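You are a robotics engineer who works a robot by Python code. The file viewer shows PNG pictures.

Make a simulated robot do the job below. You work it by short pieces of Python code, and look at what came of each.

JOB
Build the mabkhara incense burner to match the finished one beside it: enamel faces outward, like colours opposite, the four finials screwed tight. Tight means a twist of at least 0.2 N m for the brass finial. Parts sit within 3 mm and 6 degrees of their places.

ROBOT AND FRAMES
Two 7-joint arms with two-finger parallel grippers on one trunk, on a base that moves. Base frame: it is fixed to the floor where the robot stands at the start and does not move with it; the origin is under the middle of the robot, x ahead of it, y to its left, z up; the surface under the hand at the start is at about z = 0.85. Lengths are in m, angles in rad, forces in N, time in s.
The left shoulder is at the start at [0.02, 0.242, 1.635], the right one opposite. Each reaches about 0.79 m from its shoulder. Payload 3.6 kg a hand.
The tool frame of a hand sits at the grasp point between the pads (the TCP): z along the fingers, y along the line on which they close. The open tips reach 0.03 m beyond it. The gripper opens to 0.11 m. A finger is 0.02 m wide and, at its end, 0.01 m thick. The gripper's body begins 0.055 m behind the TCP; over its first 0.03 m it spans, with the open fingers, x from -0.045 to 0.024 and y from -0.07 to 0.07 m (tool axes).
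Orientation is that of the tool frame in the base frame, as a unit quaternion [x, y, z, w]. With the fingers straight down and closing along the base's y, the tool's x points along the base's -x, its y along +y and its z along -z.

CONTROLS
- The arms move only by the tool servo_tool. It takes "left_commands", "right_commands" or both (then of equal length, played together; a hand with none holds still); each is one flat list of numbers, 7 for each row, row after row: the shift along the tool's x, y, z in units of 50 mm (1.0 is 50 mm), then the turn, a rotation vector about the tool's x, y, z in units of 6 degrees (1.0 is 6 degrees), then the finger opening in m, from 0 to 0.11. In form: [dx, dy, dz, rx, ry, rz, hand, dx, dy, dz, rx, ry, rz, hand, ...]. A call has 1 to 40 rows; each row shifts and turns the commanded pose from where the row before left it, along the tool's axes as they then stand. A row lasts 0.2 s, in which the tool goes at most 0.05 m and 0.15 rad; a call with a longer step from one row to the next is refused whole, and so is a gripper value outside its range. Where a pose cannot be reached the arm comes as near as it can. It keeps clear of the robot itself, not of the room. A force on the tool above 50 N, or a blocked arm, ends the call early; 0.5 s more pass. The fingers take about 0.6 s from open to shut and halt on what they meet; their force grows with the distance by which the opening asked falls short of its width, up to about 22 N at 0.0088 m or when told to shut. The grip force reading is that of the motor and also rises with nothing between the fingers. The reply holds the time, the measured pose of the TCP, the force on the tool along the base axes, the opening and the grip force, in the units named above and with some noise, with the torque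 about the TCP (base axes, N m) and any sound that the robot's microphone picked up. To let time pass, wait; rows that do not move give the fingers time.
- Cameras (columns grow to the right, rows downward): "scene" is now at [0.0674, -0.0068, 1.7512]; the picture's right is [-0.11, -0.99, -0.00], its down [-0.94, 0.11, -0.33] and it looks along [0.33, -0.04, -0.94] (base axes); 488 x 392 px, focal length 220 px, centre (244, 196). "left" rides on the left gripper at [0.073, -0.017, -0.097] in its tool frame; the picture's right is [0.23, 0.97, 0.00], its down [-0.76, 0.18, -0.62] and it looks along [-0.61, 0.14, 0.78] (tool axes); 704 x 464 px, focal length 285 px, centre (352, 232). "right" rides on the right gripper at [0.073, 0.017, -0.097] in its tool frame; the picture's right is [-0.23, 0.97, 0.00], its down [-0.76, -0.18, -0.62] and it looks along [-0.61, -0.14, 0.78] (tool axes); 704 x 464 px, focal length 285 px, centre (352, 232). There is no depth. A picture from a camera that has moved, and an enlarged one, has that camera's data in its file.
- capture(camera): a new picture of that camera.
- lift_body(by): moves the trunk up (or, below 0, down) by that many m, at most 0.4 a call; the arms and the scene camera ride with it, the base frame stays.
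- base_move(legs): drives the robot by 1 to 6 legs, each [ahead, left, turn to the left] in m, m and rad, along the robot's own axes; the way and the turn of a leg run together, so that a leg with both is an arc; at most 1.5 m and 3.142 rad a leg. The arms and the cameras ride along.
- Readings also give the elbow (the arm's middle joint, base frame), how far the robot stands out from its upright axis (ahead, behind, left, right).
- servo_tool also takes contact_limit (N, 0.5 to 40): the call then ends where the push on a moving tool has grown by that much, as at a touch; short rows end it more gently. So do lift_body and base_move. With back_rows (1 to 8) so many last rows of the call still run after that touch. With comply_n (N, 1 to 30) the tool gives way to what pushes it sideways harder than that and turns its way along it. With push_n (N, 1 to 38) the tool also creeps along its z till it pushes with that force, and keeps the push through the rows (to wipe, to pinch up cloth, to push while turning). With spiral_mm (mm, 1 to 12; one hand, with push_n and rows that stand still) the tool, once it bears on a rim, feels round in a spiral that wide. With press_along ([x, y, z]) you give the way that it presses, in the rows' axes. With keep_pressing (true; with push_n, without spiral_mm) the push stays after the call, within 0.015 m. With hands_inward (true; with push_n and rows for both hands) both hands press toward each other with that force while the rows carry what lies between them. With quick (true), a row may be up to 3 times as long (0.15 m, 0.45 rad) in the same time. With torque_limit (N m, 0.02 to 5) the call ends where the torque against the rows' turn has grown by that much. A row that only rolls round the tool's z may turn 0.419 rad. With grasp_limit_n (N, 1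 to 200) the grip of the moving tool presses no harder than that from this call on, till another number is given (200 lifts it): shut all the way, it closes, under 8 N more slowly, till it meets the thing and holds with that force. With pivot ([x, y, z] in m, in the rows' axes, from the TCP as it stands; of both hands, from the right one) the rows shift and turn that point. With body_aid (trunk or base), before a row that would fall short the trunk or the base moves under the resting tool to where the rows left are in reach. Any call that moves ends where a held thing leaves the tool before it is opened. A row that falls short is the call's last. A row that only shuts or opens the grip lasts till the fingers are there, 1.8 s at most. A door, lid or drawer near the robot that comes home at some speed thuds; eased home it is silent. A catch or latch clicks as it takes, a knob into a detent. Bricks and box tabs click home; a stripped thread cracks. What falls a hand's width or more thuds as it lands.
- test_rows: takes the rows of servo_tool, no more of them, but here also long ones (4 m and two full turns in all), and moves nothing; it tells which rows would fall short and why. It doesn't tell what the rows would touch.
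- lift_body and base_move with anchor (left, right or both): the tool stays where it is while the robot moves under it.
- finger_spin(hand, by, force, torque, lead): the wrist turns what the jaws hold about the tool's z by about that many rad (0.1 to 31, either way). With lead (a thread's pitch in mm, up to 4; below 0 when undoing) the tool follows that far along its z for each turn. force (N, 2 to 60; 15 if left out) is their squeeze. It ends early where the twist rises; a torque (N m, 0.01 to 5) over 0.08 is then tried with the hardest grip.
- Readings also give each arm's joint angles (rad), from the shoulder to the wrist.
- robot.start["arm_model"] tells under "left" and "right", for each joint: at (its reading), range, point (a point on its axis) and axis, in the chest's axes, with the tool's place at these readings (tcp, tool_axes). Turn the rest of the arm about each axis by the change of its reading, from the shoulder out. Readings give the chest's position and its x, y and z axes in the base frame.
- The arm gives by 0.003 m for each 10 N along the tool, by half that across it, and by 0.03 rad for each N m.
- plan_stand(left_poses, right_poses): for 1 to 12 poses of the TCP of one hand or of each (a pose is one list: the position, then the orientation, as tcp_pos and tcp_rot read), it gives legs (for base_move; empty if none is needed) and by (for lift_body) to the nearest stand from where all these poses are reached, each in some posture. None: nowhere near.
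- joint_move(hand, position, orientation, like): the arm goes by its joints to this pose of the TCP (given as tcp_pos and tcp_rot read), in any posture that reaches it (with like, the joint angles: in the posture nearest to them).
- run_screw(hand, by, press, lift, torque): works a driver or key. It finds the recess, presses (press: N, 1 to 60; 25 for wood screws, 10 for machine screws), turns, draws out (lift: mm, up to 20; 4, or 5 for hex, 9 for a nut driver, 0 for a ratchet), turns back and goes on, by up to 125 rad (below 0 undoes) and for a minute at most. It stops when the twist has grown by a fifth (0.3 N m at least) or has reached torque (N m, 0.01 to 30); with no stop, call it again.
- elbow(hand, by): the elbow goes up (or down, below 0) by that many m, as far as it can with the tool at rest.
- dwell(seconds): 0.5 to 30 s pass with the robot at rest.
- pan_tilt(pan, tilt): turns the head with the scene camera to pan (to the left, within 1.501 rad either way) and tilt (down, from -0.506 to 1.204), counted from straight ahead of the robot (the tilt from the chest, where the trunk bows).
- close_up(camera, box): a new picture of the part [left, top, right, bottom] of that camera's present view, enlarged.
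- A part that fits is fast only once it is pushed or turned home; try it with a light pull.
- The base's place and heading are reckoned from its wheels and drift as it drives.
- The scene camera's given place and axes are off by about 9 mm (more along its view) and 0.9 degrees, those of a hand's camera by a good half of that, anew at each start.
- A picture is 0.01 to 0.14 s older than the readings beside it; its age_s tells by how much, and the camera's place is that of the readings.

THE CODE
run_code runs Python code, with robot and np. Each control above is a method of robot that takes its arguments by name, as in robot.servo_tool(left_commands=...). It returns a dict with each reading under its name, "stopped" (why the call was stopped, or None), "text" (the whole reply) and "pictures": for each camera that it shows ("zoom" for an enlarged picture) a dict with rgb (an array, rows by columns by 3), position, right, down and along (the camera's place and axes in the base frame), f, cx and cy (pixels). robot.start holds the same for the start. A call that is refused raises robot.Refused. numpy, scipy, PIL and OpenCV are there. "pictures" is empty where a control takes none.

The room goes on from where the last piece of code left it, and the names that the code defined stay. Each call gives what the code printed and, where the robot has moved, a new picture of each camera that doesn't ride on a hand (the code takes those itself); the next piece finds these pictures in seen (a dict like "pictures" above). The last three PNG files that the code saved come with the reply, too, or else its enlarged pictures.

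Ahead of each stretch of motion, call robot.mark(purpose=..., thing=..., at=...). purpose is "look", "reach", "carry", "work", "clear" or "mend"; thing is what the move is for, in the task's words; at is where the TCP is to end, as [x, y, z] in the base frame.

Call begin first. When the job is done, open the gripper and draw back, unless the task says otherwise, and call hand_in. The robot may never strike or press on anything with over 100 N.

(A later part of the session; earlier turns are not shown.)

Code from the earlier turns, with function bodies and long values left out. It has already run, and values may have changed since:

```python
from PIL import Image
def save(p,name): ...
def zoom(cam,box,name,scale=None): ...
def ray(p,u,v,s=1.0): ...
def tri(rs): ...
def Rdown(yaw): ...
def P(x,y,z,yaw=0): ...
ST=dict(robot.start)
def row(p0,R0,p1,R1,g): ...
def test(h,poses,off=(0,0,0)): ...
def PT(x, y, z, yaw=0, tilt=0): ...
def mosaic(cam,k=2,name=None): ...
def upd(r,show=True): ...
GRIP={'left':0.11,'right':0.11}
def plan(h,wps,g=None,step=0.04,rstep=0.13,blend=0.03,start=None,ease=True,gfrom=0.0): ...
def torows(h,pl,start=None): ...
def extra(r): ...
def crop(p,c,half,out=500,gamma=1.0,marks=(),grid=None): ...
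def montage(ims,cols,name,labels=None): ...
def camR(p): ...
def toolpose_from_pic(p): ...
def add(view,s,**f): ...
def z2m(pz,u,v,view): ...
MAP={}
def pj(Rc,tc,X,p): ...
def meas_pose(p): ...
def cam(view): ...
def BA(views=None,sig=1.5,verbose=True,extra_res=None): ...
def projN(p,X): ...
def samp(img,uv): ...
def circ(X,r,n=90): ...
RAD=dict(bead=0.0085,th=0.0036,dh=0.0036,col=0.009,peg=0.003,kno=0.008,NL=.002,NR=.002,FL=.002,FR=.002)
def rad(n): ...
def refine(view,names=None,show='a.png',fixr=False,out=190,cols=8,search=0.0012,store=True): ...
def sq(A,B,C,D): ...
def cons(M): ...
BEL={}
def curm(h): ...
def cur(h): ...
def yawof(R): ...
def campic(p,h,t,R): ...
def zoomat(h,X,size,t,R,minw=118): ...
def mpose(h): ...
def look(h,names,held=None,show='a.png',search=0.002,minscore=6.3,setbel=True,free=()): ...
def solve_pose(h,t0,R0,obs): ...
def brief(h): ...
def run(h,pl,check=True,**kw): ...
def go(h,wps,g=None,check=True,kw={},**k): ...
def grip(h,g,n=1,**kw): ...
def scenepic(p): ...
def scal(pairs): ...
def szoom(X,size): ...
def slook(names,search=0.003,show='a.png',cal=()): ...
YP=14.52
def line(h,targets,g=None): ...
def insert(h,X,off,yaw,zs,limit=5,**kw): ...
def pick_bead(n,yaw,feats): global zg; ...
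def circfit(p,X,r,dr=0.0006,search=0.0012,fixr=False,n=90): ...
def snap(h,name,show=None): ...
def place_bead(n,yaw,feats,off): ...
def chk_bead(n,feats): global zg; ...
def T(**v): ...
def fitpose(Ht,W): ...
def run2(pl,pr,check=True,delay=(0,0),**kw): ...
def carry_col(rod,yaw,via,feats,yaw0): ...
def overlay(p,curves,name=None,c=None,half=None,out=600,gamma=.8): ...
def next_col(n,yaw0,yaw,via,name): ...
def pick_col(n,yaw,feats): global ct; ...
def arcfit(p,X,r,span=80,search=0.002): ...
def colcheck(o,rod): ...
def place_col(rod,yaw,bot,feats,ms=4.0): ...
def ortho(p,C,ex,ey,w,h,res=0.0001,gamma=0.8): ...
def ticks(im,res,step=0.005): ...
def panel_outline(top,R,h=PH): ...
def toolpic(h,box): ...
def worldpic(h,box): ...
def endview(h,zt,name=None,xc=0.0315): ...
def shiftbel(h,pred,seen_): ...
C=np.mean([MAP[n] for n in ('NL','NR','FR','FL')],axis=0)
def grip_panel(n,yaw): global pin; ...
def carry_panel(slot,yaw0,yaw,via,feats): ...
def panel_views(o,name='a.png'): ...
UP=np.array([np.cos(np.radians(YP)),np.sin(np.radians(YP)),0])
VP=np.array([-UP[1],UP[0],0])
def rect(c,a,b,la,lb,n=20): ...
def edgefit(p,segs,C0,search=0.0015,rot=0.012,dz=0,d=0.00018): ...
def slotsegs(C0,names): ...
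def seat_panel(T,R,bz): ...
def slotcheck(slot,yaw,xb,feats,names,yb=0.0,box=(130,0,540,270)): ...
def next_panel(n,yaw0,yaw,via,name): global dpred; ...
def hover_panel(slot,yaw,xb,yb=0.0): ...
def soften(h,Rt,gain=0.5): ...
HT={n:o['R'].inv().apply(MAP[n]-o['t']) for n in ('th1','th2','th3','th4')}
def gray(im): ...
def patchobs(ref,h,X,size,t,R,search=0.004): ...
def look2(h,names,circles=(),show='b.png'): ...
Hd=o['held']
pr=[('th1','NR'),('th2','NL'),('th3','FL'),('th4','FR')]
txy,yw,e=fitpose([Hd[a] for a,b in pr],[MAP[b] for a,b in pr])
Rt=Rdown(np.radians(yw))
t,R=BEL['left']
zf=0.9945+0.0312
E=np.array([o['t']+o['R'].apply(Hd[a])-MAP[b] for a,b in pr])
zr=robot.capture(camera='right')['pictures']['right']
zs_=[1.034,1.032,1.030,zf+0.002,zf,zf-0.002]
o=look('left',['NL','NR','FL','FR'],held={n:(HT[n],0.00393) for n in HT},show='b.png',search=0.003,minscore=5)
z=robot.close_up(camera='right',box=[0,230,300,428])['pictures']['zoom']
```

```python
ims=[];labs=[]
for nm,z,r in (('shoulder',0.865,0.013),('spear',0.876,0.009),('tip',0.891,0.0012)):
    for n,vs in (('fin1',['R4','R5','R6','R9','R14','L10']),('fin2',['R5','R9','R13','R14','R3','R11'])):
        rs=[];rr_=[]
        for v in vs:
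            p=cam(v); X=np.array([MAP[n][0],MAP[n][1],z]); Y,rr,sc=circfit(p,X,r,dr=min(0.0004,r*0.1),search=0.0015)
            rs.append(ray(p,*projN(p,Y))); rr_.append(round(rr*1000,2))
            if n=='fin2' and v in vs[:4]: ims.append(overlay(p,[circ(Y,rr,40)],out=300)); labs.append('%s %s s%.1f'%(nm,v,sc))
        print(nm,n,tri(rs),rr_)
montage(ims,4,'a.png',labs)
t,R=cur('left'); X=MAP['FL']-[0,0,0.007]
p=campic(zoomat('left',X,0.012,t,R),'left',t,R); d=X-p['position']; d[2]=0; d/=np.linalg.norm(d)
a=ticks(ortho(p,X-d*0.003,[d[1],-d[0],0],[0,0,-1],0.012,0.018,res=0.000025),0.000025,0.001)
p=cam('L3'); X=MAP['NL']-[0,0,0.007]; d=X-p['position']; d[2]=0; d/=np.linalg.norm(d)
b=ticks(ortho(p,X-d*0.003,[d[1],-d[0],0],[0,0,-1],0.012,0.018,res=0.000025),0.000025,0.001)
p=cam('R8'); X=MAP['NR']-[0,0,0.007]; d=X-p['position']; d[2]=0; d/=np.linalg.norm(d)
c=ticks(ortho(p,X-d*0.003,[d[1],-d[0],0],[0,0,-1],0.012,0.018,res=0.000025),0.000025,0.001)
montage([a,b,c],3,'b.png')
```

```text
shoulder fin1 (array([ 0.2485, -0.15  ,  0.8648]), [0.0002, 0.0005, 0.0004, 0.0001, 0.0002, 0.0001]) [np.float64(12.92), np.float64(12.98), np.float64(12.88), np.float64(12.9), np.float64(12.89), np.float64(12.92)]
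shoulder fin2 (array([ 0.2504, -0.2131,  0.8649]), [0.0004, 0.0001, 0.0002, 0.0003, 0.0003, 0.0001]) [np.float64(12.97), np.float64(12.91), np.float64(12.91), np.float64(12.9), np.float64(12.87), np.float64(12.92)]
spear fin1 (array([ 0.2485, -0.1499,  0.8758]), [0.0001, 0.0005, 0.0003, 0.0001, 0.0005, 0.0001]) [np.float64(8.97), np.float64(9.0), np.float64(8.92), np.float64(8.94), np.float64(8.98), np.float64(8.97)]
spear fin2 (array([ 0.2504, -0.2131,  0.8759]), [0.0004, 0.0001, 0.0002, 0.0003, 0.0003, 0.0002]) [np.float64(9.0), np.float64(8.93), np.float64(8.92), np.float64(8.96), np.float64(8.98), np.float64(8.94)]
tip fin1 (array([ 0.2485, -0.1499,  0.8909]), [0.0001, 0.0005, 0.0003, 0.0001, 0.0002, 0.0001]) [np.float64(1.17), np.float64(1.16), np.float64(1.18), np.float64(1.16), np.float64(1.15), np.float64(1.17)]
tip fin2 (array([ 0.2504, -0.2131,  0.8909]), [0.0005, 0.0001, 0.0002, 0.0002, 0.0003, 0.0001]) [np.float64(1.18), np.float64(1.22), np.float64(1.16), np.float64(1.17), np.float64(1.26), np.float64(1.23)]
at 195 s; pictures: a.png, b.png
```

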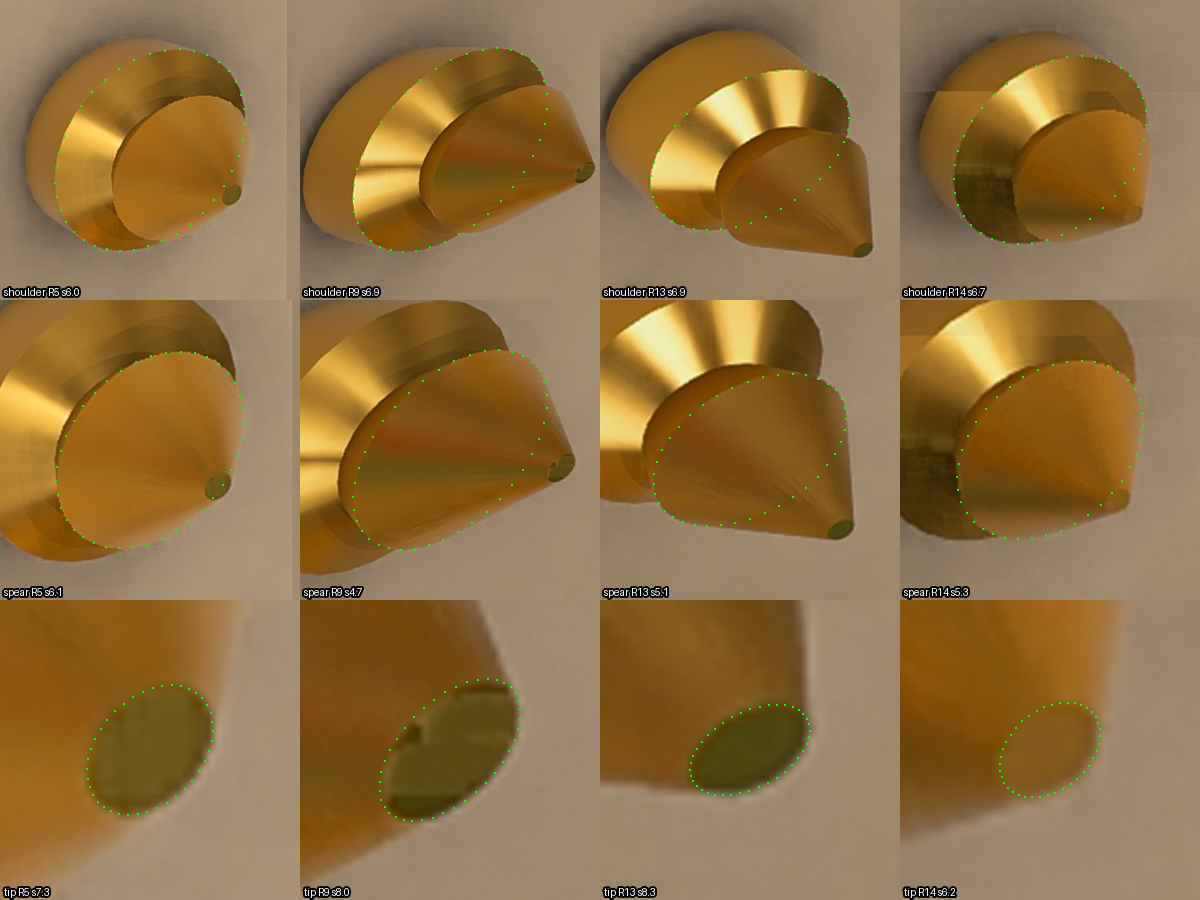

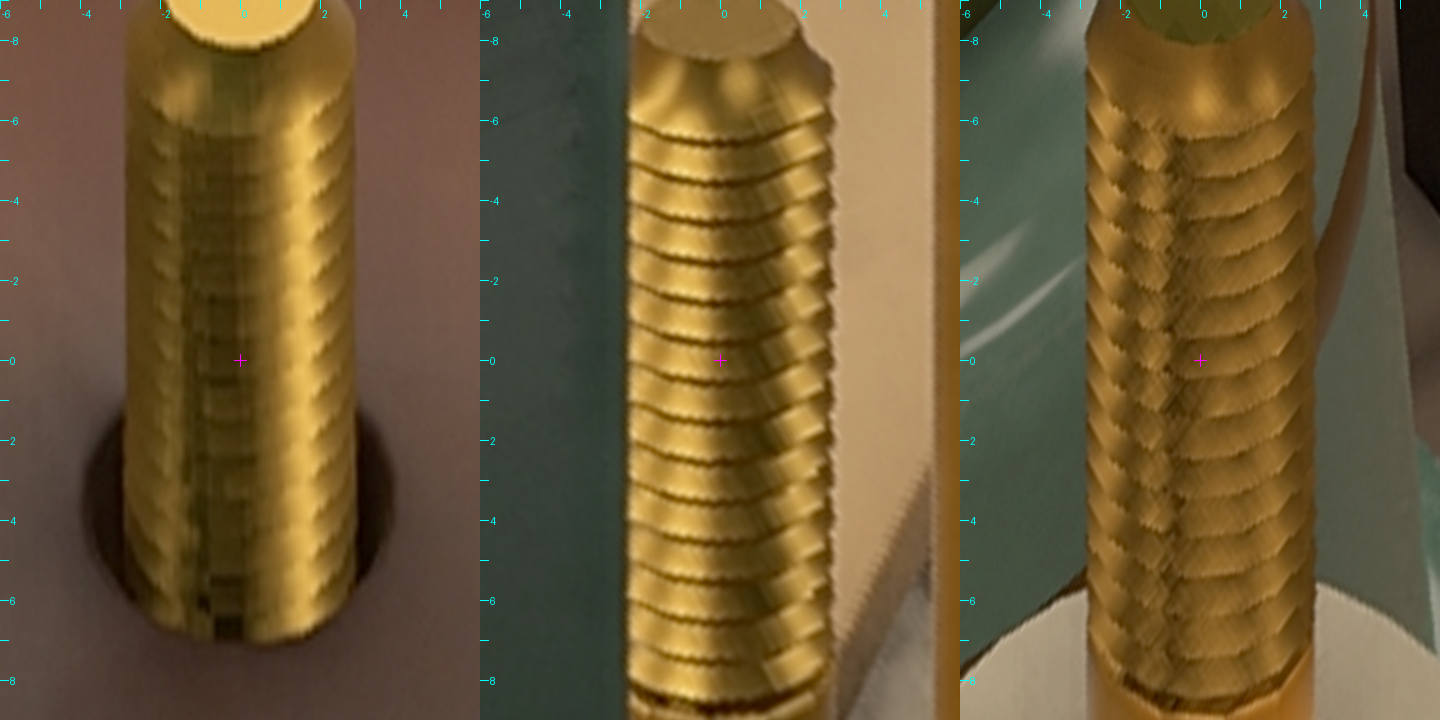

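```python
RAD.update(fin=0.0129,spe=0.00895,tip=0.00118)
for n,xy in dict(fin1=(0.2485,-0.14995),fin2=(0.2504,-0.2131),fin3=(0.2115,-0.290),fin4=(0.2152,-0.3751)).items():
    MAP[n]=np.array([*xy,0.8649]); MAP['tip'+n[-1]]=np.array([*xy,0.8909]); MAP['spe'+n[-1]]=np.array([*xy,0.8759])
o=look('right',['fin2','tip2'],free=['fin3','tip3','fin4'],show='b.png',search=0.004,minscore=4.5)
for n in ('fin3','fin4'):
    if n in o['free']:
        for k_ in ('fin','tip','spe'): MAP[k_+n[-1]][:2]=o['free'][n][:2]
p0,_=cur('left')
robot.mark(purpose='clear',thing='top plate',at=[0.32,0.25,1.06])
grip('left',0.056)
f=MAP['fin2']; p0,_=cur('left'); soften('right',Rdown(np.radians(150)))
robot.mark(purpose='reach',thing='first finial',at=[f[0],f[1],0.884])
pl=plan('left',[P(p0[0],p0[1],1.072,YP),P(0.28,0.15,1.072,5),P(0.32,0.26,1.05,-10)],g=0.075,gfrom=0.5,blend=0.02)
pr_=plan('right',[P(f[0],f[1],0.92,150),P(f[0],f[1],0.8845,150)],step=0.012,blend=0.01)
r=run2(pl,pr_)
o=look('right',['fin2','tip2','spe2'],show='c.png',search=0.004,minscore=4.5)
print('finial in tool',o['R'].inv().apply(MAP['fin2']-o['t'])*1000)
zs=zoom('scene',[195,130,285,220],'a.png',2.5)
```

```text
loc [ 0.2516 -0.215   0.947 ] yaw 149.87 tilt [-0.9472 -1.5724] | vs meas mm [ 0.4034 -0.5368 -0.2879] mrad [-0.2277  0.1152 -0.0029]
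    vs belief mm [ 1.4198 -1.7759  2.0239] mrad [-1.5735  0.9454 -2.3088]
    res px {'fin2': [0.1, 0.1], 'tip2': [-0.1, -0.2]}
    fin3 [ 0.2114 -0.2913  0.8649] moved mm [-0.0989 -1.2595  0.    ]
    tip3 [ 0.2113 -0.2913  0.8909] moved mm [-0.1803 -1.2949  0.    ]
left t 195.6 p [0.2477 0.0313 1.0273] yaw 14.93 tilt [-1.5 -4.2] F [-0.6, -0.6, 0.6] T [0.03, -0.03, -0.03] w 0.056 gf 0.1 
   q [1.257, 0.349, -1.552, 2.025, 1.868, -1.986, 2.576] elb [0.244, 0.3194, 1.2104] chest [-0.0554, 0.0001, 1.3213] stopped None
  >> left_mean force: [0.08, 0.13, -0.62]
  >> right_mean force: [0.14, -0.13, 0.48]
  >> left joints allow a turn about the tool's z of: [5.934, -0.524]
   meas-target mm [-1.4 -0.5  0.3] rows 1
  >> left joints allow a turn about the tool's z of: [4.887, -1.571]
  >> right joints allow a turn about the tool's z of: [4.538, -1.92]
left t 197.8 p [0.3185 0.2593 1.0509] yaw -10.10 tilt [2.2 1.8] F [-0.2, -0.4, -0.7] T [0.02, -0.03, 0.02] w 0.075 gf 0.1 
   q [1.136, 0.988, -1.243, 2.044, 1.941, -1.97, 1.477] elb [0.1415, 0.4833, 1.2355] chest [-0.0552, 0.0, 1.3212] stopped None
   meas-target mm [-1.5 -0.7  0.9]
right t 197.8 p [ 0.2501 -0.213   0.8858] yaw 149.87 tilt [-0.5 -1.9] F [-0.7, -0.1, 0.1] T [0.02, 0.04, -0.02] w 0.044 gf 0.0 
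   q [0.487, 0.778, -1.031, 1.984, 1.347, -1.854, -1.026] elb [0.078, -0.4462, 1.1095] chest [-0.0552, 0.0, 1.3212] stopped None
   meas-target mm [-0.3  0.1  1.3]
loc [ 0.2497 -0.2121  0.8848] yaw 149.89 tilt [-1.4728 -1.6694] | vs meas mm [-0.0176  1.1288  0.0495] mrad [0.2617 0.3581 0.0183]
    vs belief mm [-0.6643  1.0456  0.3468] mrad [-1.6709  1.4712 -2.0032]
    res px {'fin2': [0.0, 0.2], 'tip2': [-0.1, -0.2], 'spe2': [0.0, 0.0]}
finial in tool [ 1.108   0.5276 19.9475]
at 198 s; pictures: scene, b.png, c.png, a.png
```

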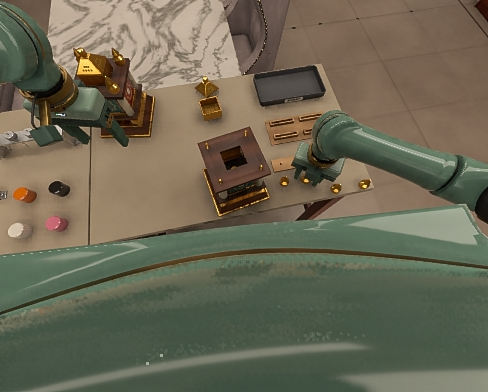

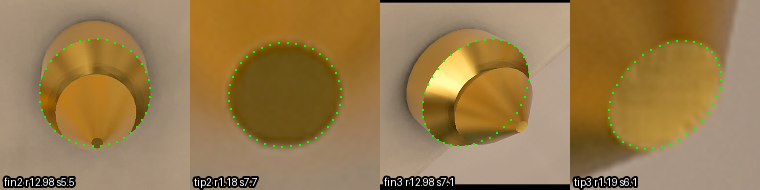

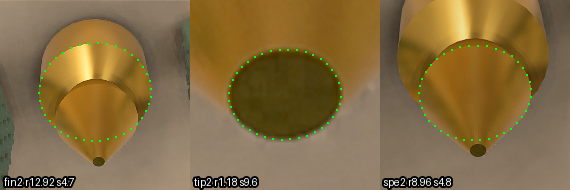

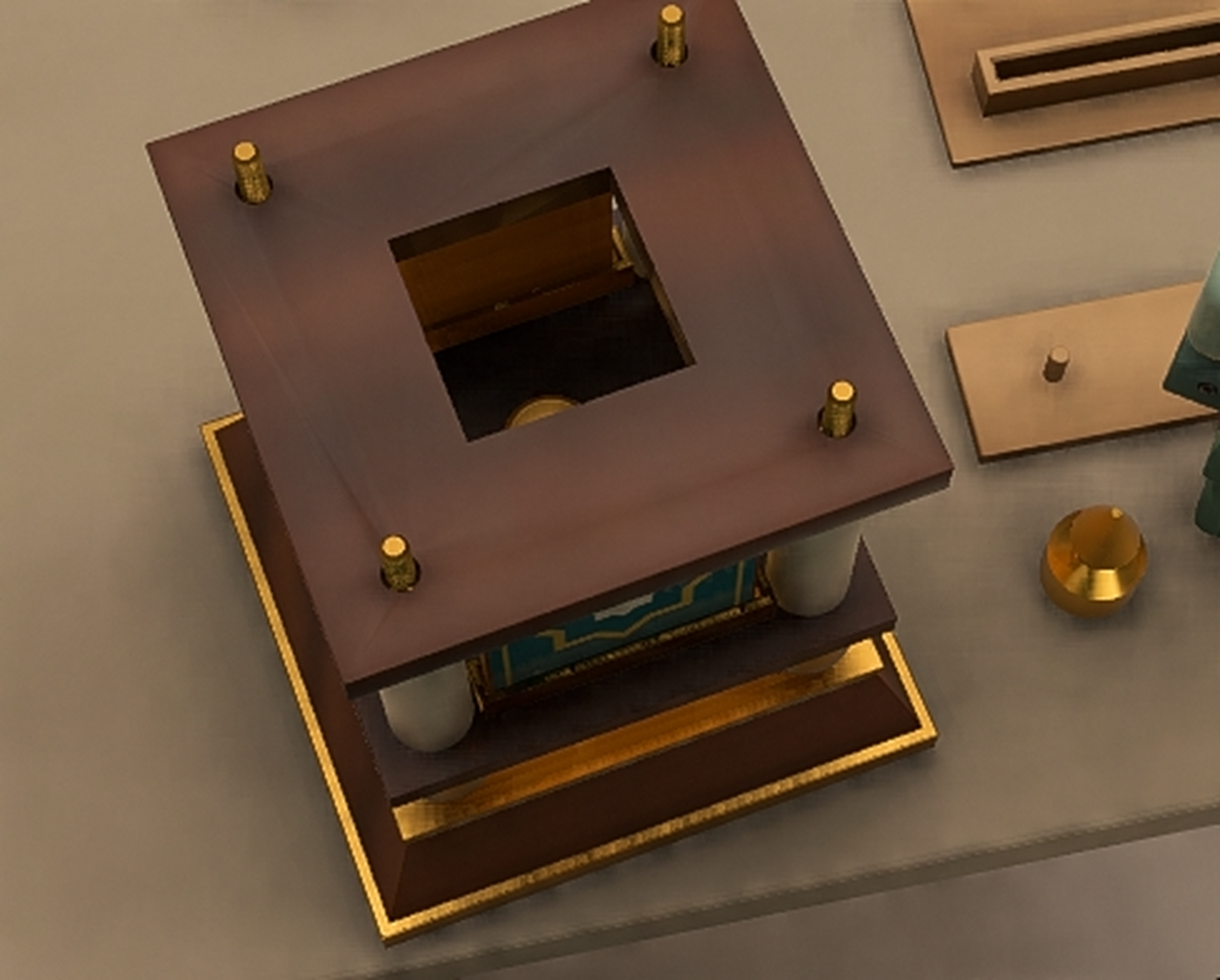

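```python
def grip_fin(i,yaw):
    global fz
    f=MAP['fin%d'%i]; t,R=cur('right'); d=R.inv().apply(f-t)
    run('right',[(t+R.apply([d[0],d[1],0]),R,GRIP['right']),(t+R.apply([d[0],d[1],0]),R,0.0)],False)
    assert 0.022<ST['right_gripper_width']<0.028
    fz=d[2]
def heldfin(o):
    s=o['held']['fin']; tp=o['held']['tip']; print('shoulder',s*1000,'tip',tp*1000); return s,tp
def carry_fin(rod,yaw0,yaw,via,feats):
    X=MAP[rod]; p0,_=cur('right'); zh=X[2]+fz+0.015
    robot.mark(purpose='carry',thing='finial onto the %s rod'%dict(NL='near left',NR='near right',FL='far left',FR='far right')[rod],at=[X[0],X[1],zh])
    go('right',[P(p0[0],p0[1],0.94,yaw0)]+via+[P(X[0],X[1],zh+0.04,yaw),P(X[0],X[1],zh+0.014,yaw)],step=0.04,rstep=0.14,blend=0.02)
    return look('right',feats,held={'fin':([0,0,fz],0.0129),'tip':([0,0,fz-0.026],0.00118)},show='b.png',search=0.003,minscore=5.0)
grip_fin(2,150)
o=carry_fin('FR',150,220,[P(0.28,-0.15,1.09,190)],['NL','NR','FL'])
heldfin(o)
Image.fromarray(o['pic']['rgb']).save('a.png')
```

```text
right t 198.9 p [ 0.2501 -0.2141  0.8843] yaw 149.73 tilt [-2.5 -1.4] F [-1.3, -0.9, 0.7] T [-0.05, -0.01, 0.0] w 0.0254 gf 21.7 
   q [0.487, 0.782, -1.03, 1.981, 1.347, -1.848, -1.031] elb [0.0806, -0.4425, 1.1116] chest [-0.0555, 0.0004, 1.3213] stopped None
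  >> right joints allow a turn about the tool's z of: [4.538, -1.92]
   meas-target mm [-0.3 -1.  -0.5] rows 2
right t 201.8 p [ 0.3157 -0.0469  1.0671] yaw -139.87 tilt [ 0.7 -1.9] F [0.1, 0.2, -1.7] T [0.01, 0.0, -0.02] w 0.0254 gf 22.8 
   q [1.121, 0.316, -1.194, 1.852, 2.059, -2.405, -1.55] elb [0.236, -0.3125, 1.183] chest [-0.0561, -0.0001, 1.3209] stopped None
  >> right joints allow a turn about the tool's z of: [4.887, -1.571]
   meas-target mm [-0.1 -2.6 -0.5] rows 12
loc [ 0.3165 -0.0448  1.0672] yaw -139.97 tilt [ 0.6614 -2.1949] | vs meas mm [0.2118 1.4149 0.3018] mrad [ 0.6499 -0.0052 -1.3175]
    vs belief mm [ 0.7204 -0.4703 -0.4044] mrad [-2.1951 -0.6608  0.5207]
    res px {'FL': [-0.1, -0.0]}
    held fin [-0.1354 -0.0268 19.9475] r 13.01
    held tip [-0.2944  0.0041 -6.0525] r 1.22
shoulder [-0.1354 -0.0268 19.9475] tip [-0.2944  0.0041 -6.0525]
at 202 s; pictures: scene, b.png, a.png
```

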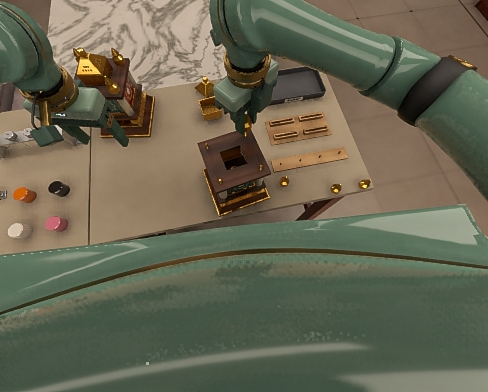

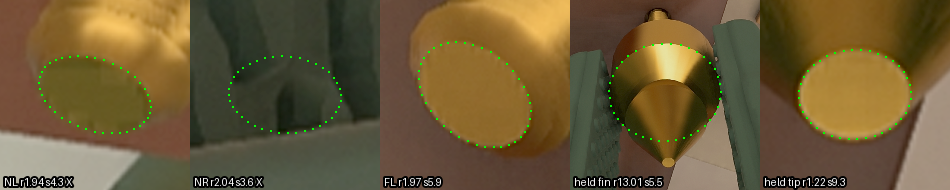

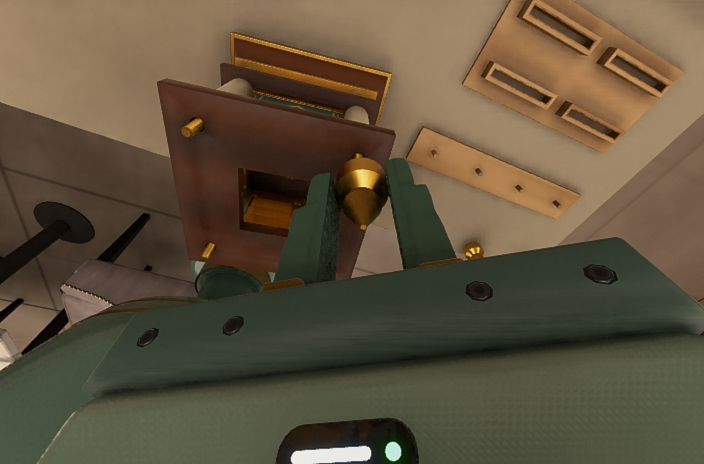

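```python
def platesegs(C0): return rect(C0,UP,VP,0.06375,0.06375)+rect(C0,UP,VP,0.0245,0.0245)
o=look('right',['NL','FL'],show=None,search=0.003,minscore=4.2)
pw=worldpic('right',[130,50,440,260])
for z in (1.003,1.004,1.005):
    C0=np.array([C[0],C[1],z]); q,s,ptsx=edgefit(pw,platesegs(C0),C0); print(z,q*1000,s)
X=MAP['FR']; R=Rdown(np.radians(220)); soften('right',R); zb=fz+0.015; zh=X[2]+zb
Tt=X-R.apply([-0.0001,0,0])
run('right',line('right',[([Tt[0],Tt[1],zh+0.007],R),([Tt[0],Tt[1],zh+0.003],R)]))
o=look('right',['NL','FL'],show='b.png',search=0.003,minscore=4.2)
print('bottom - tip',(o['t']+o['R'].apply([-0.0001,0,zb])-X)*1000)
soften('right',R)
run('right',line('right',[([Tt[0],Tt[1],zh-d],R) for d in np.arange(-0.002,0.0135,0.0012)]),contact_limit=3)
o=look('right',['NL','FL'],held={'fin':([0,0,fz],0.0129),'tip':([0,0,fz-0.026],0.00118)},show='b.png',search=0.003,minscore=4.2)
print('bottom - tip',(o['t']+o['R'].apply([-0.0001,0,zb])-X)*1000)
save(szoom(X,0.03),'a.png')
```

```text
loc [ 0.3166 -0.0448  1.0672] yaw -139.91 tilt [ 0.7575 -2.153 ] | vs meas mm [0.3274 1.4202 0.3329] mrad [ 0.691  -0.0985 -0.1944]
    vs belief mm [0.1156 0.0053 0.0311] mrad [ 0.0411 -0.0937  1.1231]
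    res px {'NL': [0.1, 0.0], 'FL': [-0.1, -0.0]}
1.003 [-0.6868  1.1045  3.0838] 3.136655330657959
1.004 [-0.3015  0.6034  3.3177] 3.4718246459960938
1.005 [0.2072 0.1321 3.438 ] 3.9429759979248047
right t 202.6 p [ 0.3145 -0.0454  1.0563] yaw -140.01 tilt [ 0.7 -1.9] F [0.2, 0.5, -0.9] T [0.01, 0.01, -0.01] w 0.0254 gf 21.5 
   q [1.087, 0.314, -1.19, 1.847, 2.018, -2.396, -1.571] elb [0.2317, -0.3127, 1.1701] chest [-0.0562, -0.0001, 1.321] stopped None
  >> right joints allow a turn about the tool's z of: [4.887, -1.571]
   meas-target mm [-1.3 -1.2 -0.3] rows 2
loc [ 0.3157 -0.0456  1.0561] yaw -139.96 tilt [ 0.5675 -2.2525] | vs meas mm [0.1611 0.0745 0.1586] mrad [0.1099 0.0868 0.897 ]
    vs belief mm [-0.132  -1.3803 -0.4638] mrad [-2.2527 -0.5667  0.7338]
    res px {'NL': [0.0, 0.0], 'FL': [-0.0, -0.0]}
bottom - tip [-0.1121 -1.4591  2.5363]
right t 204.1 p [ 0.3165 -0.0438  1.0526] yaw -140.01 tilt [0.5 4.4] F [-0.3, -0.5, 0.4] T [-0.03, -0.01, 0.01] w 0.0254 gf 21.8 
   q [1.072, 0.311, -1.183, 1.843, 1.998, -2.389, -1.583] elb [0.2296, -0.3111, 1.1675] chest [-0.0563, -0.0001, 1.321] stopped stopped in row 5 (right hand): the force on the tool changed by as much as was asked; the commanded pose now lies on the row's line, as far along as the tool got
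  >> right joints allow a turn about the tool's z of: [4.887, -1.571]
  >> stopped in row 5 (right hand): the force on the tool changed by as much as was asked; the commanded pose now lies on the row's line, as far along as the tool got
   meas-target mm [ 0.7  0.4 11.4] rows 13
loc [ 0.3159 -0.0434  1.0527] yaw -139.98 tilt [1.1048 4.976 ] | vs meas mm [-0.2265  1.1701  0.2352] mrad [ 0.497  -0.2116 -0.0677]
    res px {'NL': [0.0, -0.1], 'FL': [-0.1, 0.0]}
    held fin [-0.1299 -0.0229 19.9475] r 13.01
    held tip [-0.2249 -0.024  -6.0525] r 1.22
bottom - tip [ 0.1197  0.9594 -0.9337]
at 204 s; pictures: scene, b.png, a.png
```

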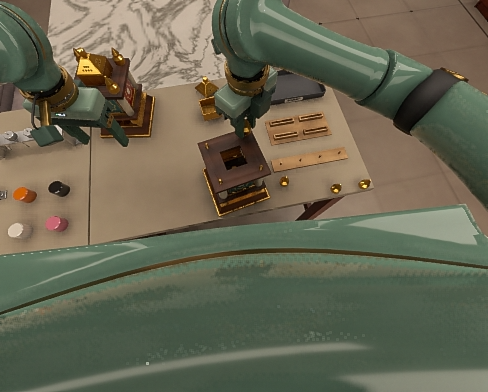

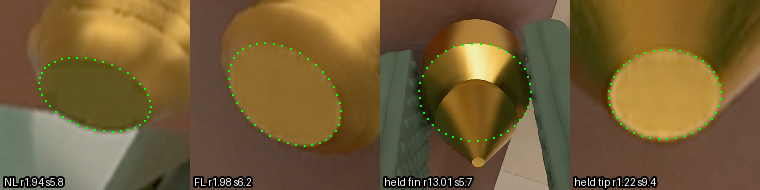

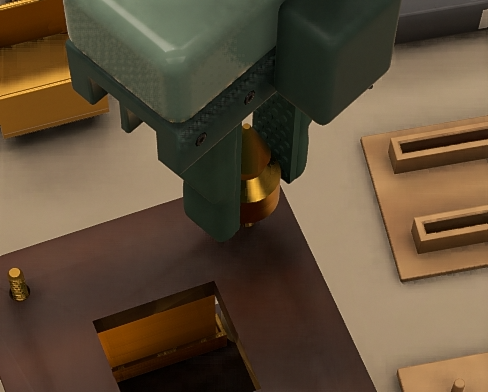

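```python
t,Rb=cur('right'); R=Rdown(np.radians(220)); soften('right',R,0.5)
tt=np.array([Tt[0],Tt[1]+0.0002,t[2]])
r=run('right',[(tt,R,0.0)]*4,False,push_n=4)
o=look('right',['NL','FL'],held={'fin':([0,0,fz],0.0129),'tip':([0,0,fz-0.026],0.00118)},show='b.png',search=0.003,minscore=4.2)
print('bottom - tip',(o['t']+o['R'].apply([-0.0001,0,zb])-X)*1000)
```

```text
right t 205.1 p [ 0.3163 -0.044   1.0522] yaw -140.01 tilt [3.1 3.2] F [0.0, -1.2, 2.5] T [-0.04, -0.03, -0.01] w 0.0254 gf 22.3 
   q [1.07, 0.311, -1.183, 1.845, 1.995, -2.389, -1.581] elb [0.2262, -0.3106, 1.1687] chest [-0.0563, -0.0002, 1.321] stopped None
  >> left_mean force: [0.02, -0.07, -0.08]
  >> right_mean force: [0.21, -1.15, 2.78]
  >> right joints allow a turn about the tool's z of: [4.887, -1.571]
   meas-target mm [ 0.5  0.  -0.5] rows 4
loc [ 0.3157 -0.0437  1.0524] yaw -139.99 tilt [3.133  3.9386] | vs meas mm [-0.2683  1.1628  0.3197] mrad [ 0.5273 -0.0818 -0.1346]
    res px {'NL': [0.0, -0.0], 'FL': [-0.1, 0.0]}
    held fin [-0.1362 -0.0273 19.9475] r 13.02
    held tip [-0.2242 -0.0143 -6.0525] r 1.22
bottom - tip [-0.0703  0.6789 -1.2418]
at 205 s; pictures: scene, b.png
```

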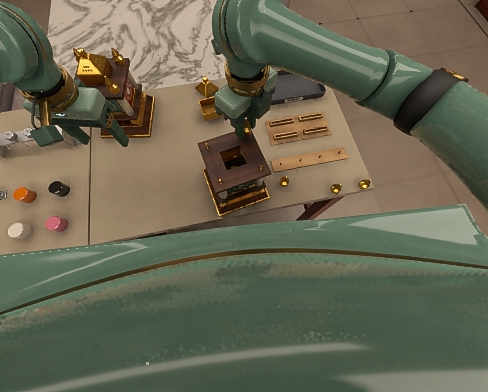

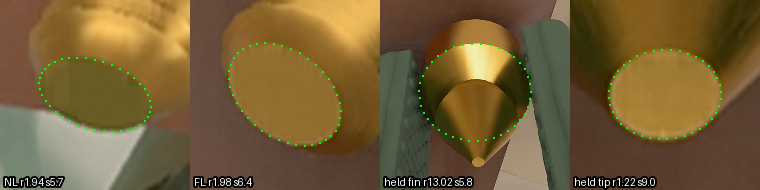

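```python
robot.mark(purpose='work',thing='screw the first finial on',at=[X[0],X[1],1.04])
t,Rb=cur('right'); d=Rb.inv().apply([0,-0.0005,0])/0.05
rows=[d[0],d[1],0,0,0,0,0.0]
for a in [0.15]+[0.3]*14+[0.15]: rows+=[0,0,0,0,0,a/np.radians(6),0.0]
print(robot.test_rows(right_commands=rows)['text'])
r=upd(robot.servo_tool(right_commands=rows,push_n=5,torque_limit=0.15),False); BEL['right']=None; brief('right'); extra(r)
o=look('right',['NL','FL','NR'],held={'fin':([0,0,fz],0.0129),'tip':([0,0,fz-0.026],0.00118)},show='b.png',search=0.003,minscore=4.8)
print('bottom - tip',(o['t']+o['R'].apply([-0.0001,0,zb])-X)*1000)
Image.fromarray(o['pic']['rgb']).save('a.png')
```

```text
every row is in reach
right t 209.0 p [ 0.3156 -0.0444  1.0455] yaw -38.28 tilt [ 1.2 -2.5] F [0.7, -0.3, 4.4] T [-0.03, 0.05, 0.01] w 0.0254 gf 22.2 
   q [1.599, 0.346, -1.817, 1.833, 1.95, -1.593, 2.644] elb [0.2665, -0.3191, 1.3012] chest [-0.0564, -0.0, 1.321] stopped None
  >> right joints allow a turn about the tool's z of: [0.873, -6.109]
loc [ 0.3163 -0.0446  1.0447] yaw -38.24 tilt [ 1.0384 -2.2623] | vs meas mm [ 0.9498  0.0456 -0.2674] mrad [ 0.0571 -0.3503  0.4393]
    res px {'NR': [0.0, 0.0]}
    held fin [-0.0478 -0.035  19.9475] r 12.98
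    held tip [-0.239  -0.0838 -6.0525] r 1.21
bottom - tip [ 0.65   -0.4257 -8.9025]
at 209 s; pictures: scene, b.png, a.png
```

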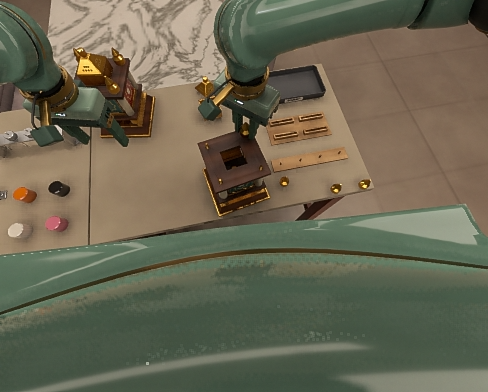

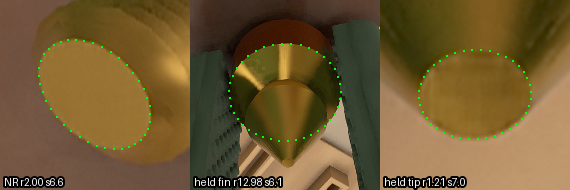

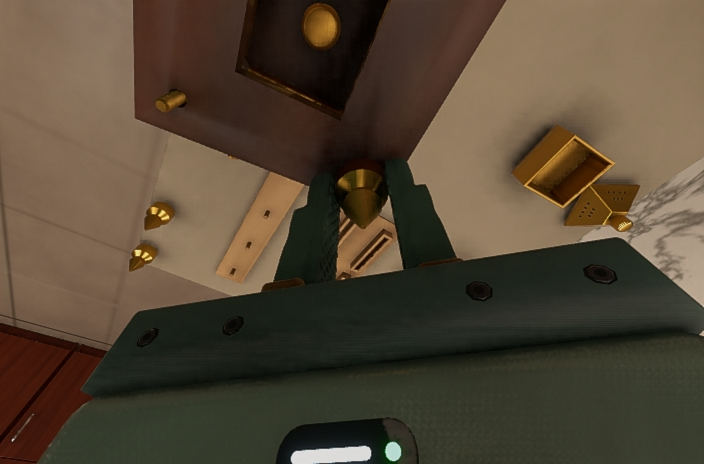

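```python
def spin(by,**kw):
    r=upd(robot.finger_spin(hand='right',by=by,lead=1.0,**kw),False); BEL['right']=None; GRIP['right']=ST['right_gripper_width']; brief('right'); extra(r); return r
def finz(rod,z,feats=('NL','FL','NR','FR'),name='a.png'):
    """height of a finial that stands on a rod, from its tip and shoulder seen by the hand camera"""
    o=look('right',[f for f in feats if f!=rod],show='b.png',search=0.003,minscore=4.8); X=MAP[rod]; ims=[]; out=[]
    for r,dz in ((0.00118,0.041),(0.0129,0.015)):
        Y0=np.array([X[0],X[1],z+dz]); p=campic(zoomat('right',Y0,r*1.5+0.005,o['t'],o['R']),'right',o['t'],o['R'])
        Y,rr,sc=circfit(p,Y0,r,dr=r*0.04,search=0.003); oo,dd=ray(p,*projN(p,Y))
        s=((X[:2]-oo[:2])@dd[:2])/(dd[:2]@dd[:2]); Z=oo+dd*s
        print('  r %.2f s %.1f bottom z %.4f  side miss mm'%(rr*1000,sc,Z[2]-dz),np.round((Z-X)[:2]*1000,2)); out.append(Z[2]-dz)
        ims.append(overlay(p,[circ(Y,rr,40)],out=400))
    montage(ims,2,name); print('  TCP - rod mm',(o['t']-X)*1000); return np.mean(out),o
r=spin(12.6,torque=0.3)
zb_,o=finz('FR',1.0078)
```

```text
right t 251.3 p [ 0.3146 -0.0439  1.0399] yaw -40.39 tilt [-2.9  9.6] F [-0.1, -0.1, 0.2] T [0.02, 0.0, 0.04] w 0.0405 gf 0.0 
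   q [1.873, 0.241, -2.138, 1.841, 2.023, -1.192, 2.527] elb [0.27, -0.2918, 1.3803] chest [-0.0544, 0.0003, 1.3175] stopped None
  >> left_mean force: [0.09, -0.13, -0.02]
  >> right_mean force: [0.38, 0.06, -0.38]
  >> fingers rolled: 12.601
  >> strokes: 5
loc [ 0.3151 -0.0442  1.0401] yaw -40.32 tilt [-3.0909 10.3131] | vs meas mm [ 0.3194 -0.0985 -0.0409] mrad [-0.0055 -0.0723  0.4026]
    res px {'NR': [0.0, 0.0]}
  r 1.19 s 7.0 bottom z 1.0073  side miss mm [-0.09 -0.08]
  r 12.88 s 6.6 bottom z 1.0072  side miss mm [-0.09 -0.08]
  TCP - rod mm [-0.6266  0.047  21.4001]
at 251 s; pictures: scene, b.png, a.png
```

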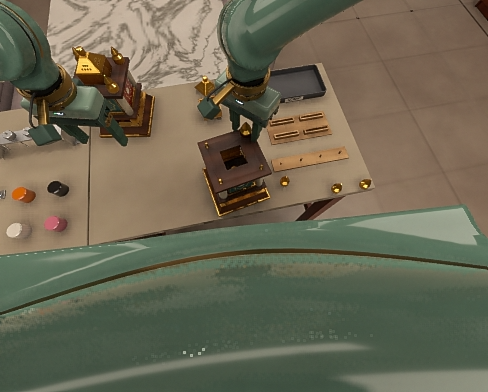

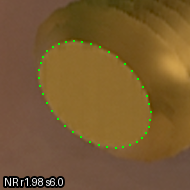

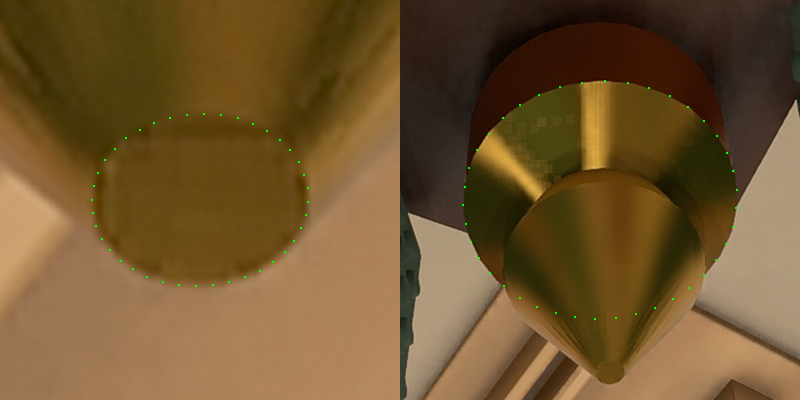

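```python
def windback(yaw_to,X,ztcp,g=None):
    t,R=cur('right'); y0=yawof(R); y0=y0 if y0<yaw_to else y0-360
    if yaw_to-y0>360: y0+=360
    g=g or GRIP['right']; R0=Rdown(np.radians(y0)); tt=np.array([X[0],X[1],ztcp])
    n=int(np.ceil(np.radians(yaw_to-y0)/0.4)); rows=row(t,R,tt,R0,g)
    for i in range(n): rows+=[0,0,0,0,0,-(yaw_to-y0)/n/6,g]
    tx=robot.test_rows(right_commands=rows)['text']; assert 'every row' in tx,tx
    r=upd(robot.servo_tool(right_commands=rows),False); BEL['right']=None; brief('right'); extra(r)
soften('right',Rdown(np.radians(-40.3)),0.7)
windback(190,MAP['FR'],1.0412,0.036)
o=look('right',['NL','FL','NR'],show='b.png',search=0.003,minscore=4.5); print('TCP - rod',(o['t']-MAP['FR'])*1000)
```

```text
right t 254.1 p [ 0.3178 -0.0459  1.0413] yaw -169.67 tilt [-2.2  1.8] F [-0.1, 0.4, -0.1] T [0.04, -0.01, 0.0] w 0.0354 gf 0.0 
   q [1.464, 0.37, -1.656, 1.833, 1.939, -1.773, -1.293] elb [0.2619, -0.328, 1.2657] chest [-0.0544, 0.0002, 1.3175] stopped None
  >> right joints allow a turn about the tool's z of: [4.887, -1.745]
loc [ 0.3178 -0.0446  1.0412] yaw -169.81 tilt [-3.1312  1.5169] | vs meas mm [0.9489 1.3758 0.1975] mrad [ 0.3376 -0.0925 -2.9857]
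    res px {'FL': [-0.1, -0.0]}
TCP - rod [ 2.0358 -0.2823 22.5065]
at 254 s; pictures: scene, b.png
```

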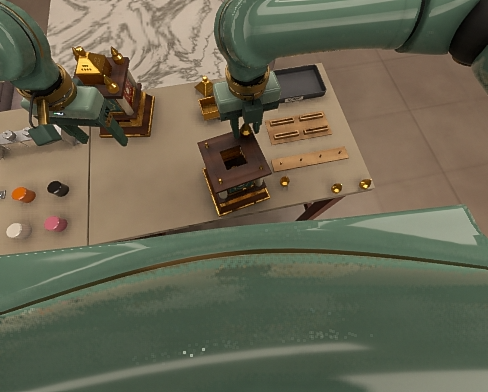

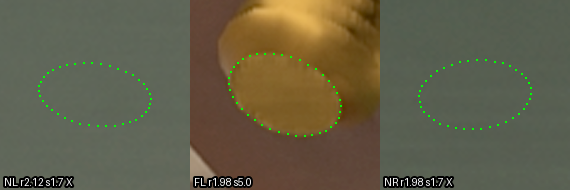

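```python
t,R=cur('right')
run('right',[(t+[-0.0015,0.0002,0],R,0.0354)],False)
r=spin(22,torque=0.3)
print(r['text'])
zb_,o=finz('FR',1.005)
```

```text
right t 254.8 p [ 0.3151 -0.0438  1.0419] yaw -169.90 tilt [-4.2  1.6] F [0.0, -0.7, 0.5] T [0.0, -0.01, 0.03] w 0.0354 gf 0.1 
   q [1.466, 0.37, -1.658, 1.838, 1.939, -1.772, -1.283] elb [0.2619, -0.328, 1.2657] chest [-0.0544, 0.0003, 1.3175] stopped None
  >> right joints allow a turn about the tool's z of: [4.887, -2.094]
   meas-target mm [-1.2  0.6  0.7] rows 1
right t 300.5 p [ 0.3146 -0.0452  1.0392] yaw -6.54 tilt [ 1.9 -2.1] F [0.0, -0.2, -0.4] T [-0.02, 0.03, -0.02] w 0.0388 gf 0.0 
   q [1.824, 0.258, -2.086, 1.834, 2.002, -1.271, 1.97] elb [0.268, -0.2996, 1.3629] chest [-0.0544, 0.0003, 1.3175] stopped it turns too hard, or the strokes slip, at about 0.25 N m
  >> left_mean force: [0.03, -0.23, -0.01]
  >> right_mean force: [-0.36, -0.22, 0.55]
  >> fingers rolled: 12.409
  >> strokes: 6
t: 300.5
left_tcp_pos: [0.3184, 0.2592, 1.051]
left_tcp_rot: [0.087, 0.996, 0.002, 0.002]
left_contact_force: [-0.4, 1.0, 0.3]
left_mean force: [0.03, -0.23, -0.01]
left_ft_torque: [-0.01, 0.01, 0.0]
left_gripper_width: 0.075
left_gripper_force: 0.0
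left_joint angles: [1.148, 0.99, -1.243, 2.051, 1.951, -1.981, 1.489]
left_elbow: [0.1385, 0.4875, 1.2379]
right_tcp_pos: [0.3146, -0.0452, 1.0392]
right_tcp_rot: [0.057, 0.998, -0.001, 0.001]
right_contact_force: [0.0, -0.2, -0.4]
right_mean force: [-0.36, -0.22, 0.55]
right_ft_torque: [-0.02, 0.03, -0.02]
right_gripper_width: 0.0388
right_gripper_force: 0.0
right_joint angles: [1.824, 0.258, -2.086, 1.834, 2.002, -1.271, 1.97]
right_elbow: [0.268, -0.2996, 1.3629]
trunk travel left (down, up): [-0.431, 0.332]
robot x, y, heading: [-0.0752, 0.0015, 0.003]
stands out: [0.448, 0.302, 0.558, 0.362]
chest position: [-0.0544, 0.0003, 1.3175]
chest axes: [[0.9984, 0.0003, -0.0563], [-0.0003, 1.0, -0.0001], [0.0563, 0.0001, 0.9984]]
head pan, tilt: [-0.115, 1.234]
fingers rolled: 12.409
strokes: 6
stopped: it turns too hard, or the strokes slip, at about 0.25 N m
loc [ 0.3155 -0.0444  1.0386] yaw -6.54 tilt [ 0.0872 -1.8952] | vs meas mm [0.4232 0.9939 0.5666] mrad [ 0.5369  0.053  -1.5113]
    res px {'FL': [0.1, 0.0]}
  r 1.21 s 7.6 bottom z 1.0057  side miss mm [-0.14 -0.48]
  r 13.08 s 6.8 bottom z 1.0054  side miss mm [-0.14 -0.47]
  TCP - rod mm [-0.2918 -0.1369 19.9923]
at 301 s; pictures: scene, b.png, a.png
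```

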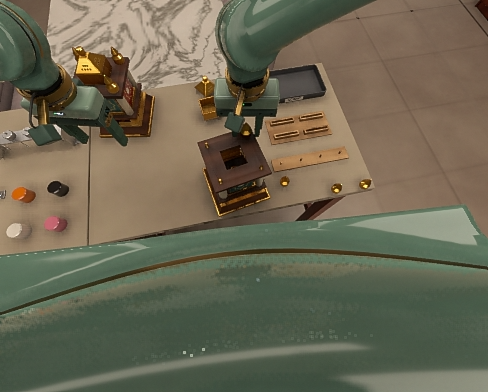

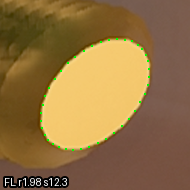

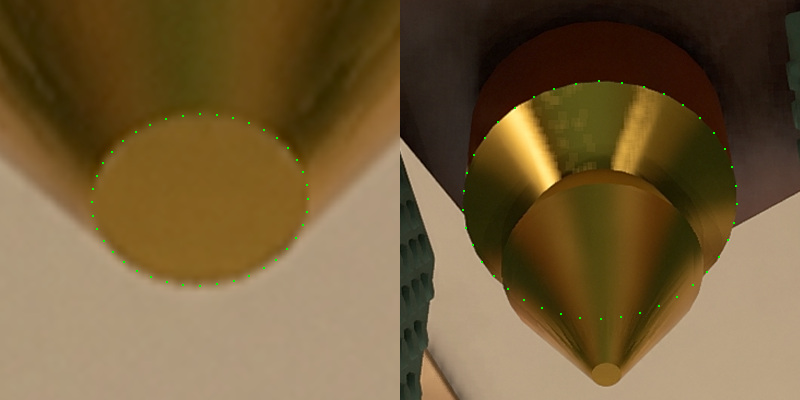

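```python
res=slook(['NL','NR','FL','fin1','fin3','tip1','tip3'],cal=['fin1','fin3','tip1','tip3'],show='b.png',search=0.004)
zs2=zoom('scene',[195,130,285,220],'a.png',2.5)
```

```text
scene corr [-1.1251  4.1904 -4.1829 -1.3967 -1.3317 -1.9638] res mrad [ 0.1  -0.02  0.02  0.1  -0.11  0.02 -0.   -0.1 ]
NL [0.2031 0.0217 1.0186] diff mm [-0.5 -0.   0. ] s 11.2
NR [ 0.226  -0.0678  1.0187] diff mm [-0.6 -0.4  0. ] s 4.9
FL [0.2929 0.0448 1.0187] diff mm [0.2 0.  0. ] s 9.7
fin1 [ 0.2485 -0.1499  0.8649] diff mm [-0.   0.1  0. ] s 6.6
fin3 [ 0.2115 -0.2913  0.8649] diff mm [ 0.1 -0.   0. ] s 7.1
tip1 [ 0.2485 -0.15    0.8909] diff mm [ 0.  -0.1  0. ] s 10.8
tip3 [ 0.2113 -0.2912  0.8909] diff mm [-0.1  0.   0. ] s 11.0
at 301 s; pictures: b.png, a.png
```

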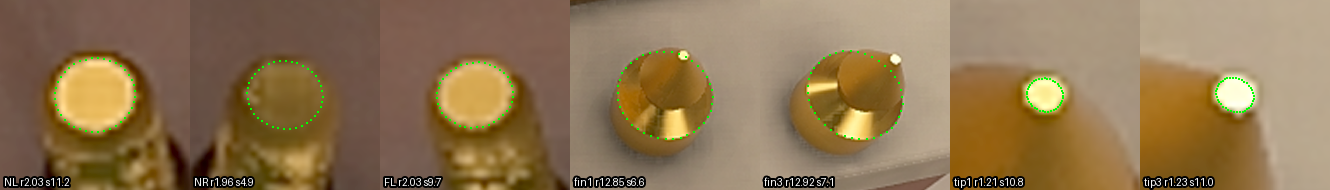

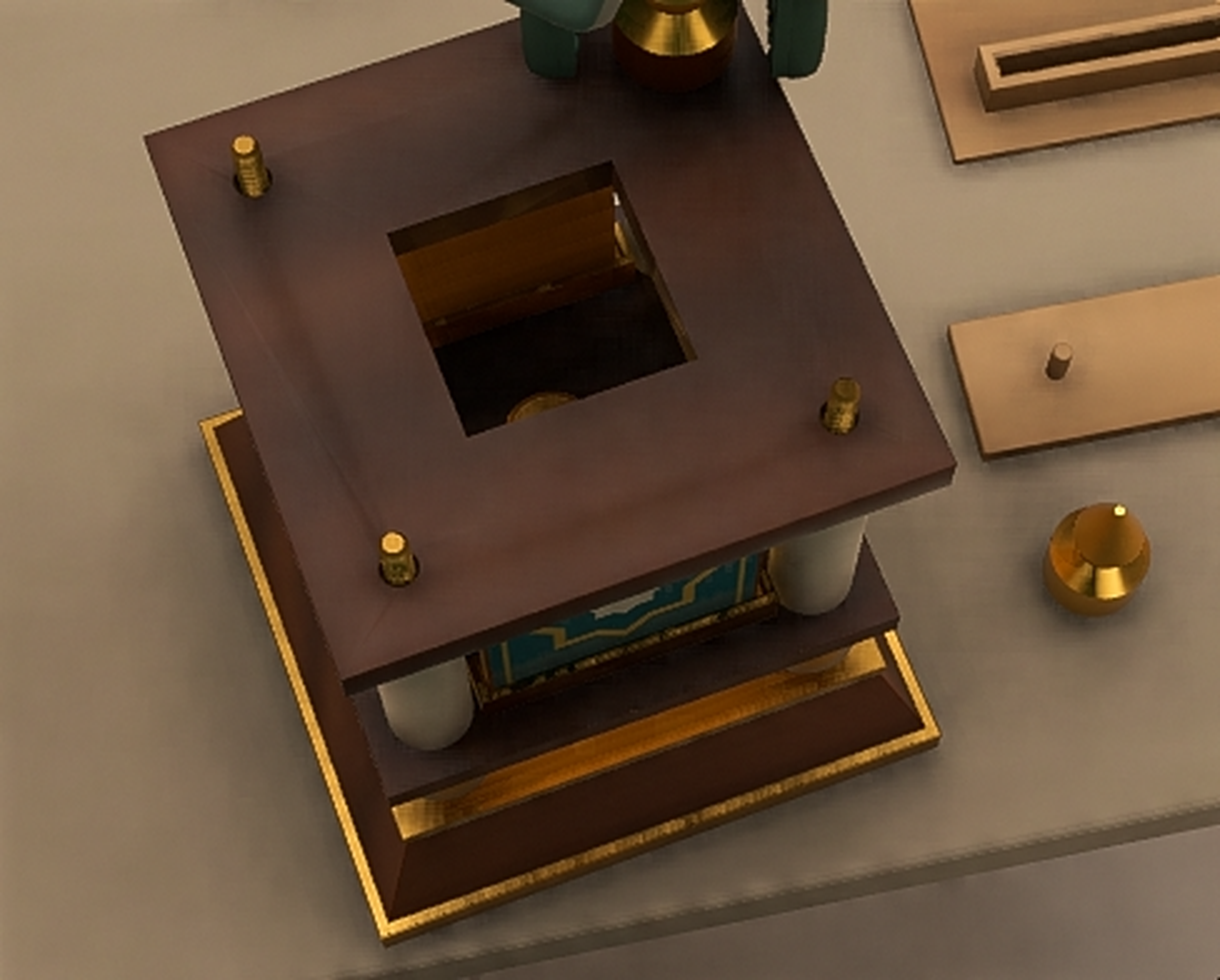

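```python
robot.mark(purpose='work',thing='tighten the first finial and measure the twist',at=[X[0],X[1],1.039])
def tz(r): return -r['right_ft_torque'][2]
r=upd(robot.servo_tool(right_commands=[0,0,0,0,0,0,0.0]),False); GRIP['right']=0.0; brief('right')
y0=yawof(curm('right')[1])
for k_ in range(3):
    r=upd(robot.servo_tool(right_commands=[0,0,0,0,0,0.35,0.0]*3,torque_limit=0.35),False)
    print('yaw %.2f'%yawof(curm('right')[1]),r['right_ft_torque'],r['right_contact_force'],r['stopped'],r['right_gripper_width'],r['right_gripper_force'])
    if r['stopped']: break
for k_ in range(3):
    r=upd(robot.dwell(seconds=0.5),False); print(r['right_ft_torque'],r['right_mean force'])
BEL['right']=None
print(r['text'])
```

```text
right t 301.1 p [ 0.3143 -0.0453  1.0395] yaw -6.42 tilt [ 1.8 -4.1] F [0.6, -0.8, -0.1] T [-0.02, -0.04, 0.02] w 0.0248 gf 22.0 
   q [1.826, 0.258, -2.087, 1.834, 2.004, -1.271, 1.972] elb [0.2689, -0.2956, 1.3633] chest [-0.0542, 0.0002, 1.3175] stopped None
yaw -12.05 [0.02, 0.0, 0.26] [-1.2, 0.9, -0.4] None 0.0248 21.4
yaw -18.42 [0.04, 0.03, 0.25] [-1.0, 0.2, -0.3] None 0.0248 22.1
yaw -24.60 [0.04, -0.02, 0.24] [-2.0, -0.4, -0.4] None 0.0248 21.7
[0.06, -0.03, 0.12] [-1.97, -0.66, -0.34]
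[0.02, 0.01, 0.08] [-2.05, -0.31, 0.03]
[0.01, 0.04, 0.09] [-1.93, -0.66, -0.04]
t: 305.5
left_tcp_pos: [0.3182, 0.2591, 1.051]
left_tcp_rot: [0.087, 0.996, 0.002, 0.002]
left_contact_force: [-0.4, -0.2, 0.4]
left_mean force: [-0.03, -0.29, 0.15]
left_ft_torque: [0.03, 0.04, 0.02]
left_gripper_width: 0.075
left_gripper_force: 0.0
left_joint angles: [1.148, 0.99, -1.243, 2.051, 1.951, -1.981, 1.489]
left_elbow: [0.1385, 0.4875, 1.2379]
right_tcp_pos: [0.3144, -0.0454, 1.0394]
right_tcp_rot: [0.215, 0.977, -0.001, -0.001]
right_contact_force: [-2.0, -1.1, 0.5]
right_mean force: [-1.93, -0.66, -0.04]
right_ft_torque: [0.01, 0.04, 0.09]
right_gripper_width: 0.0248
right_gripper_force: 21.9
right_joint angles: [1.861, 0.239, -2.129, 1.834, 2.019, -1.215, 2.267]
right_elbow: [0.2698, -0.2886, 1.3756]
trunk travel left (down, up): [-0.431, 0.332]
robot x, y, heading: [-0.0752, 0.0015, 0.003]
stands out: [0.448, 0.302, 0.558, 0.357]
chest position: [-0.0546, 0.0002, 1.3175]
chest axes: [[0.9984, 0.0003, -0.0561], [-0.0003, 1.0, 0.0], [0.0561, 0.0001, 0.9984]]
head pan, tilt: [-0.115, 1.234]
at 305 s; pictures: scene
```

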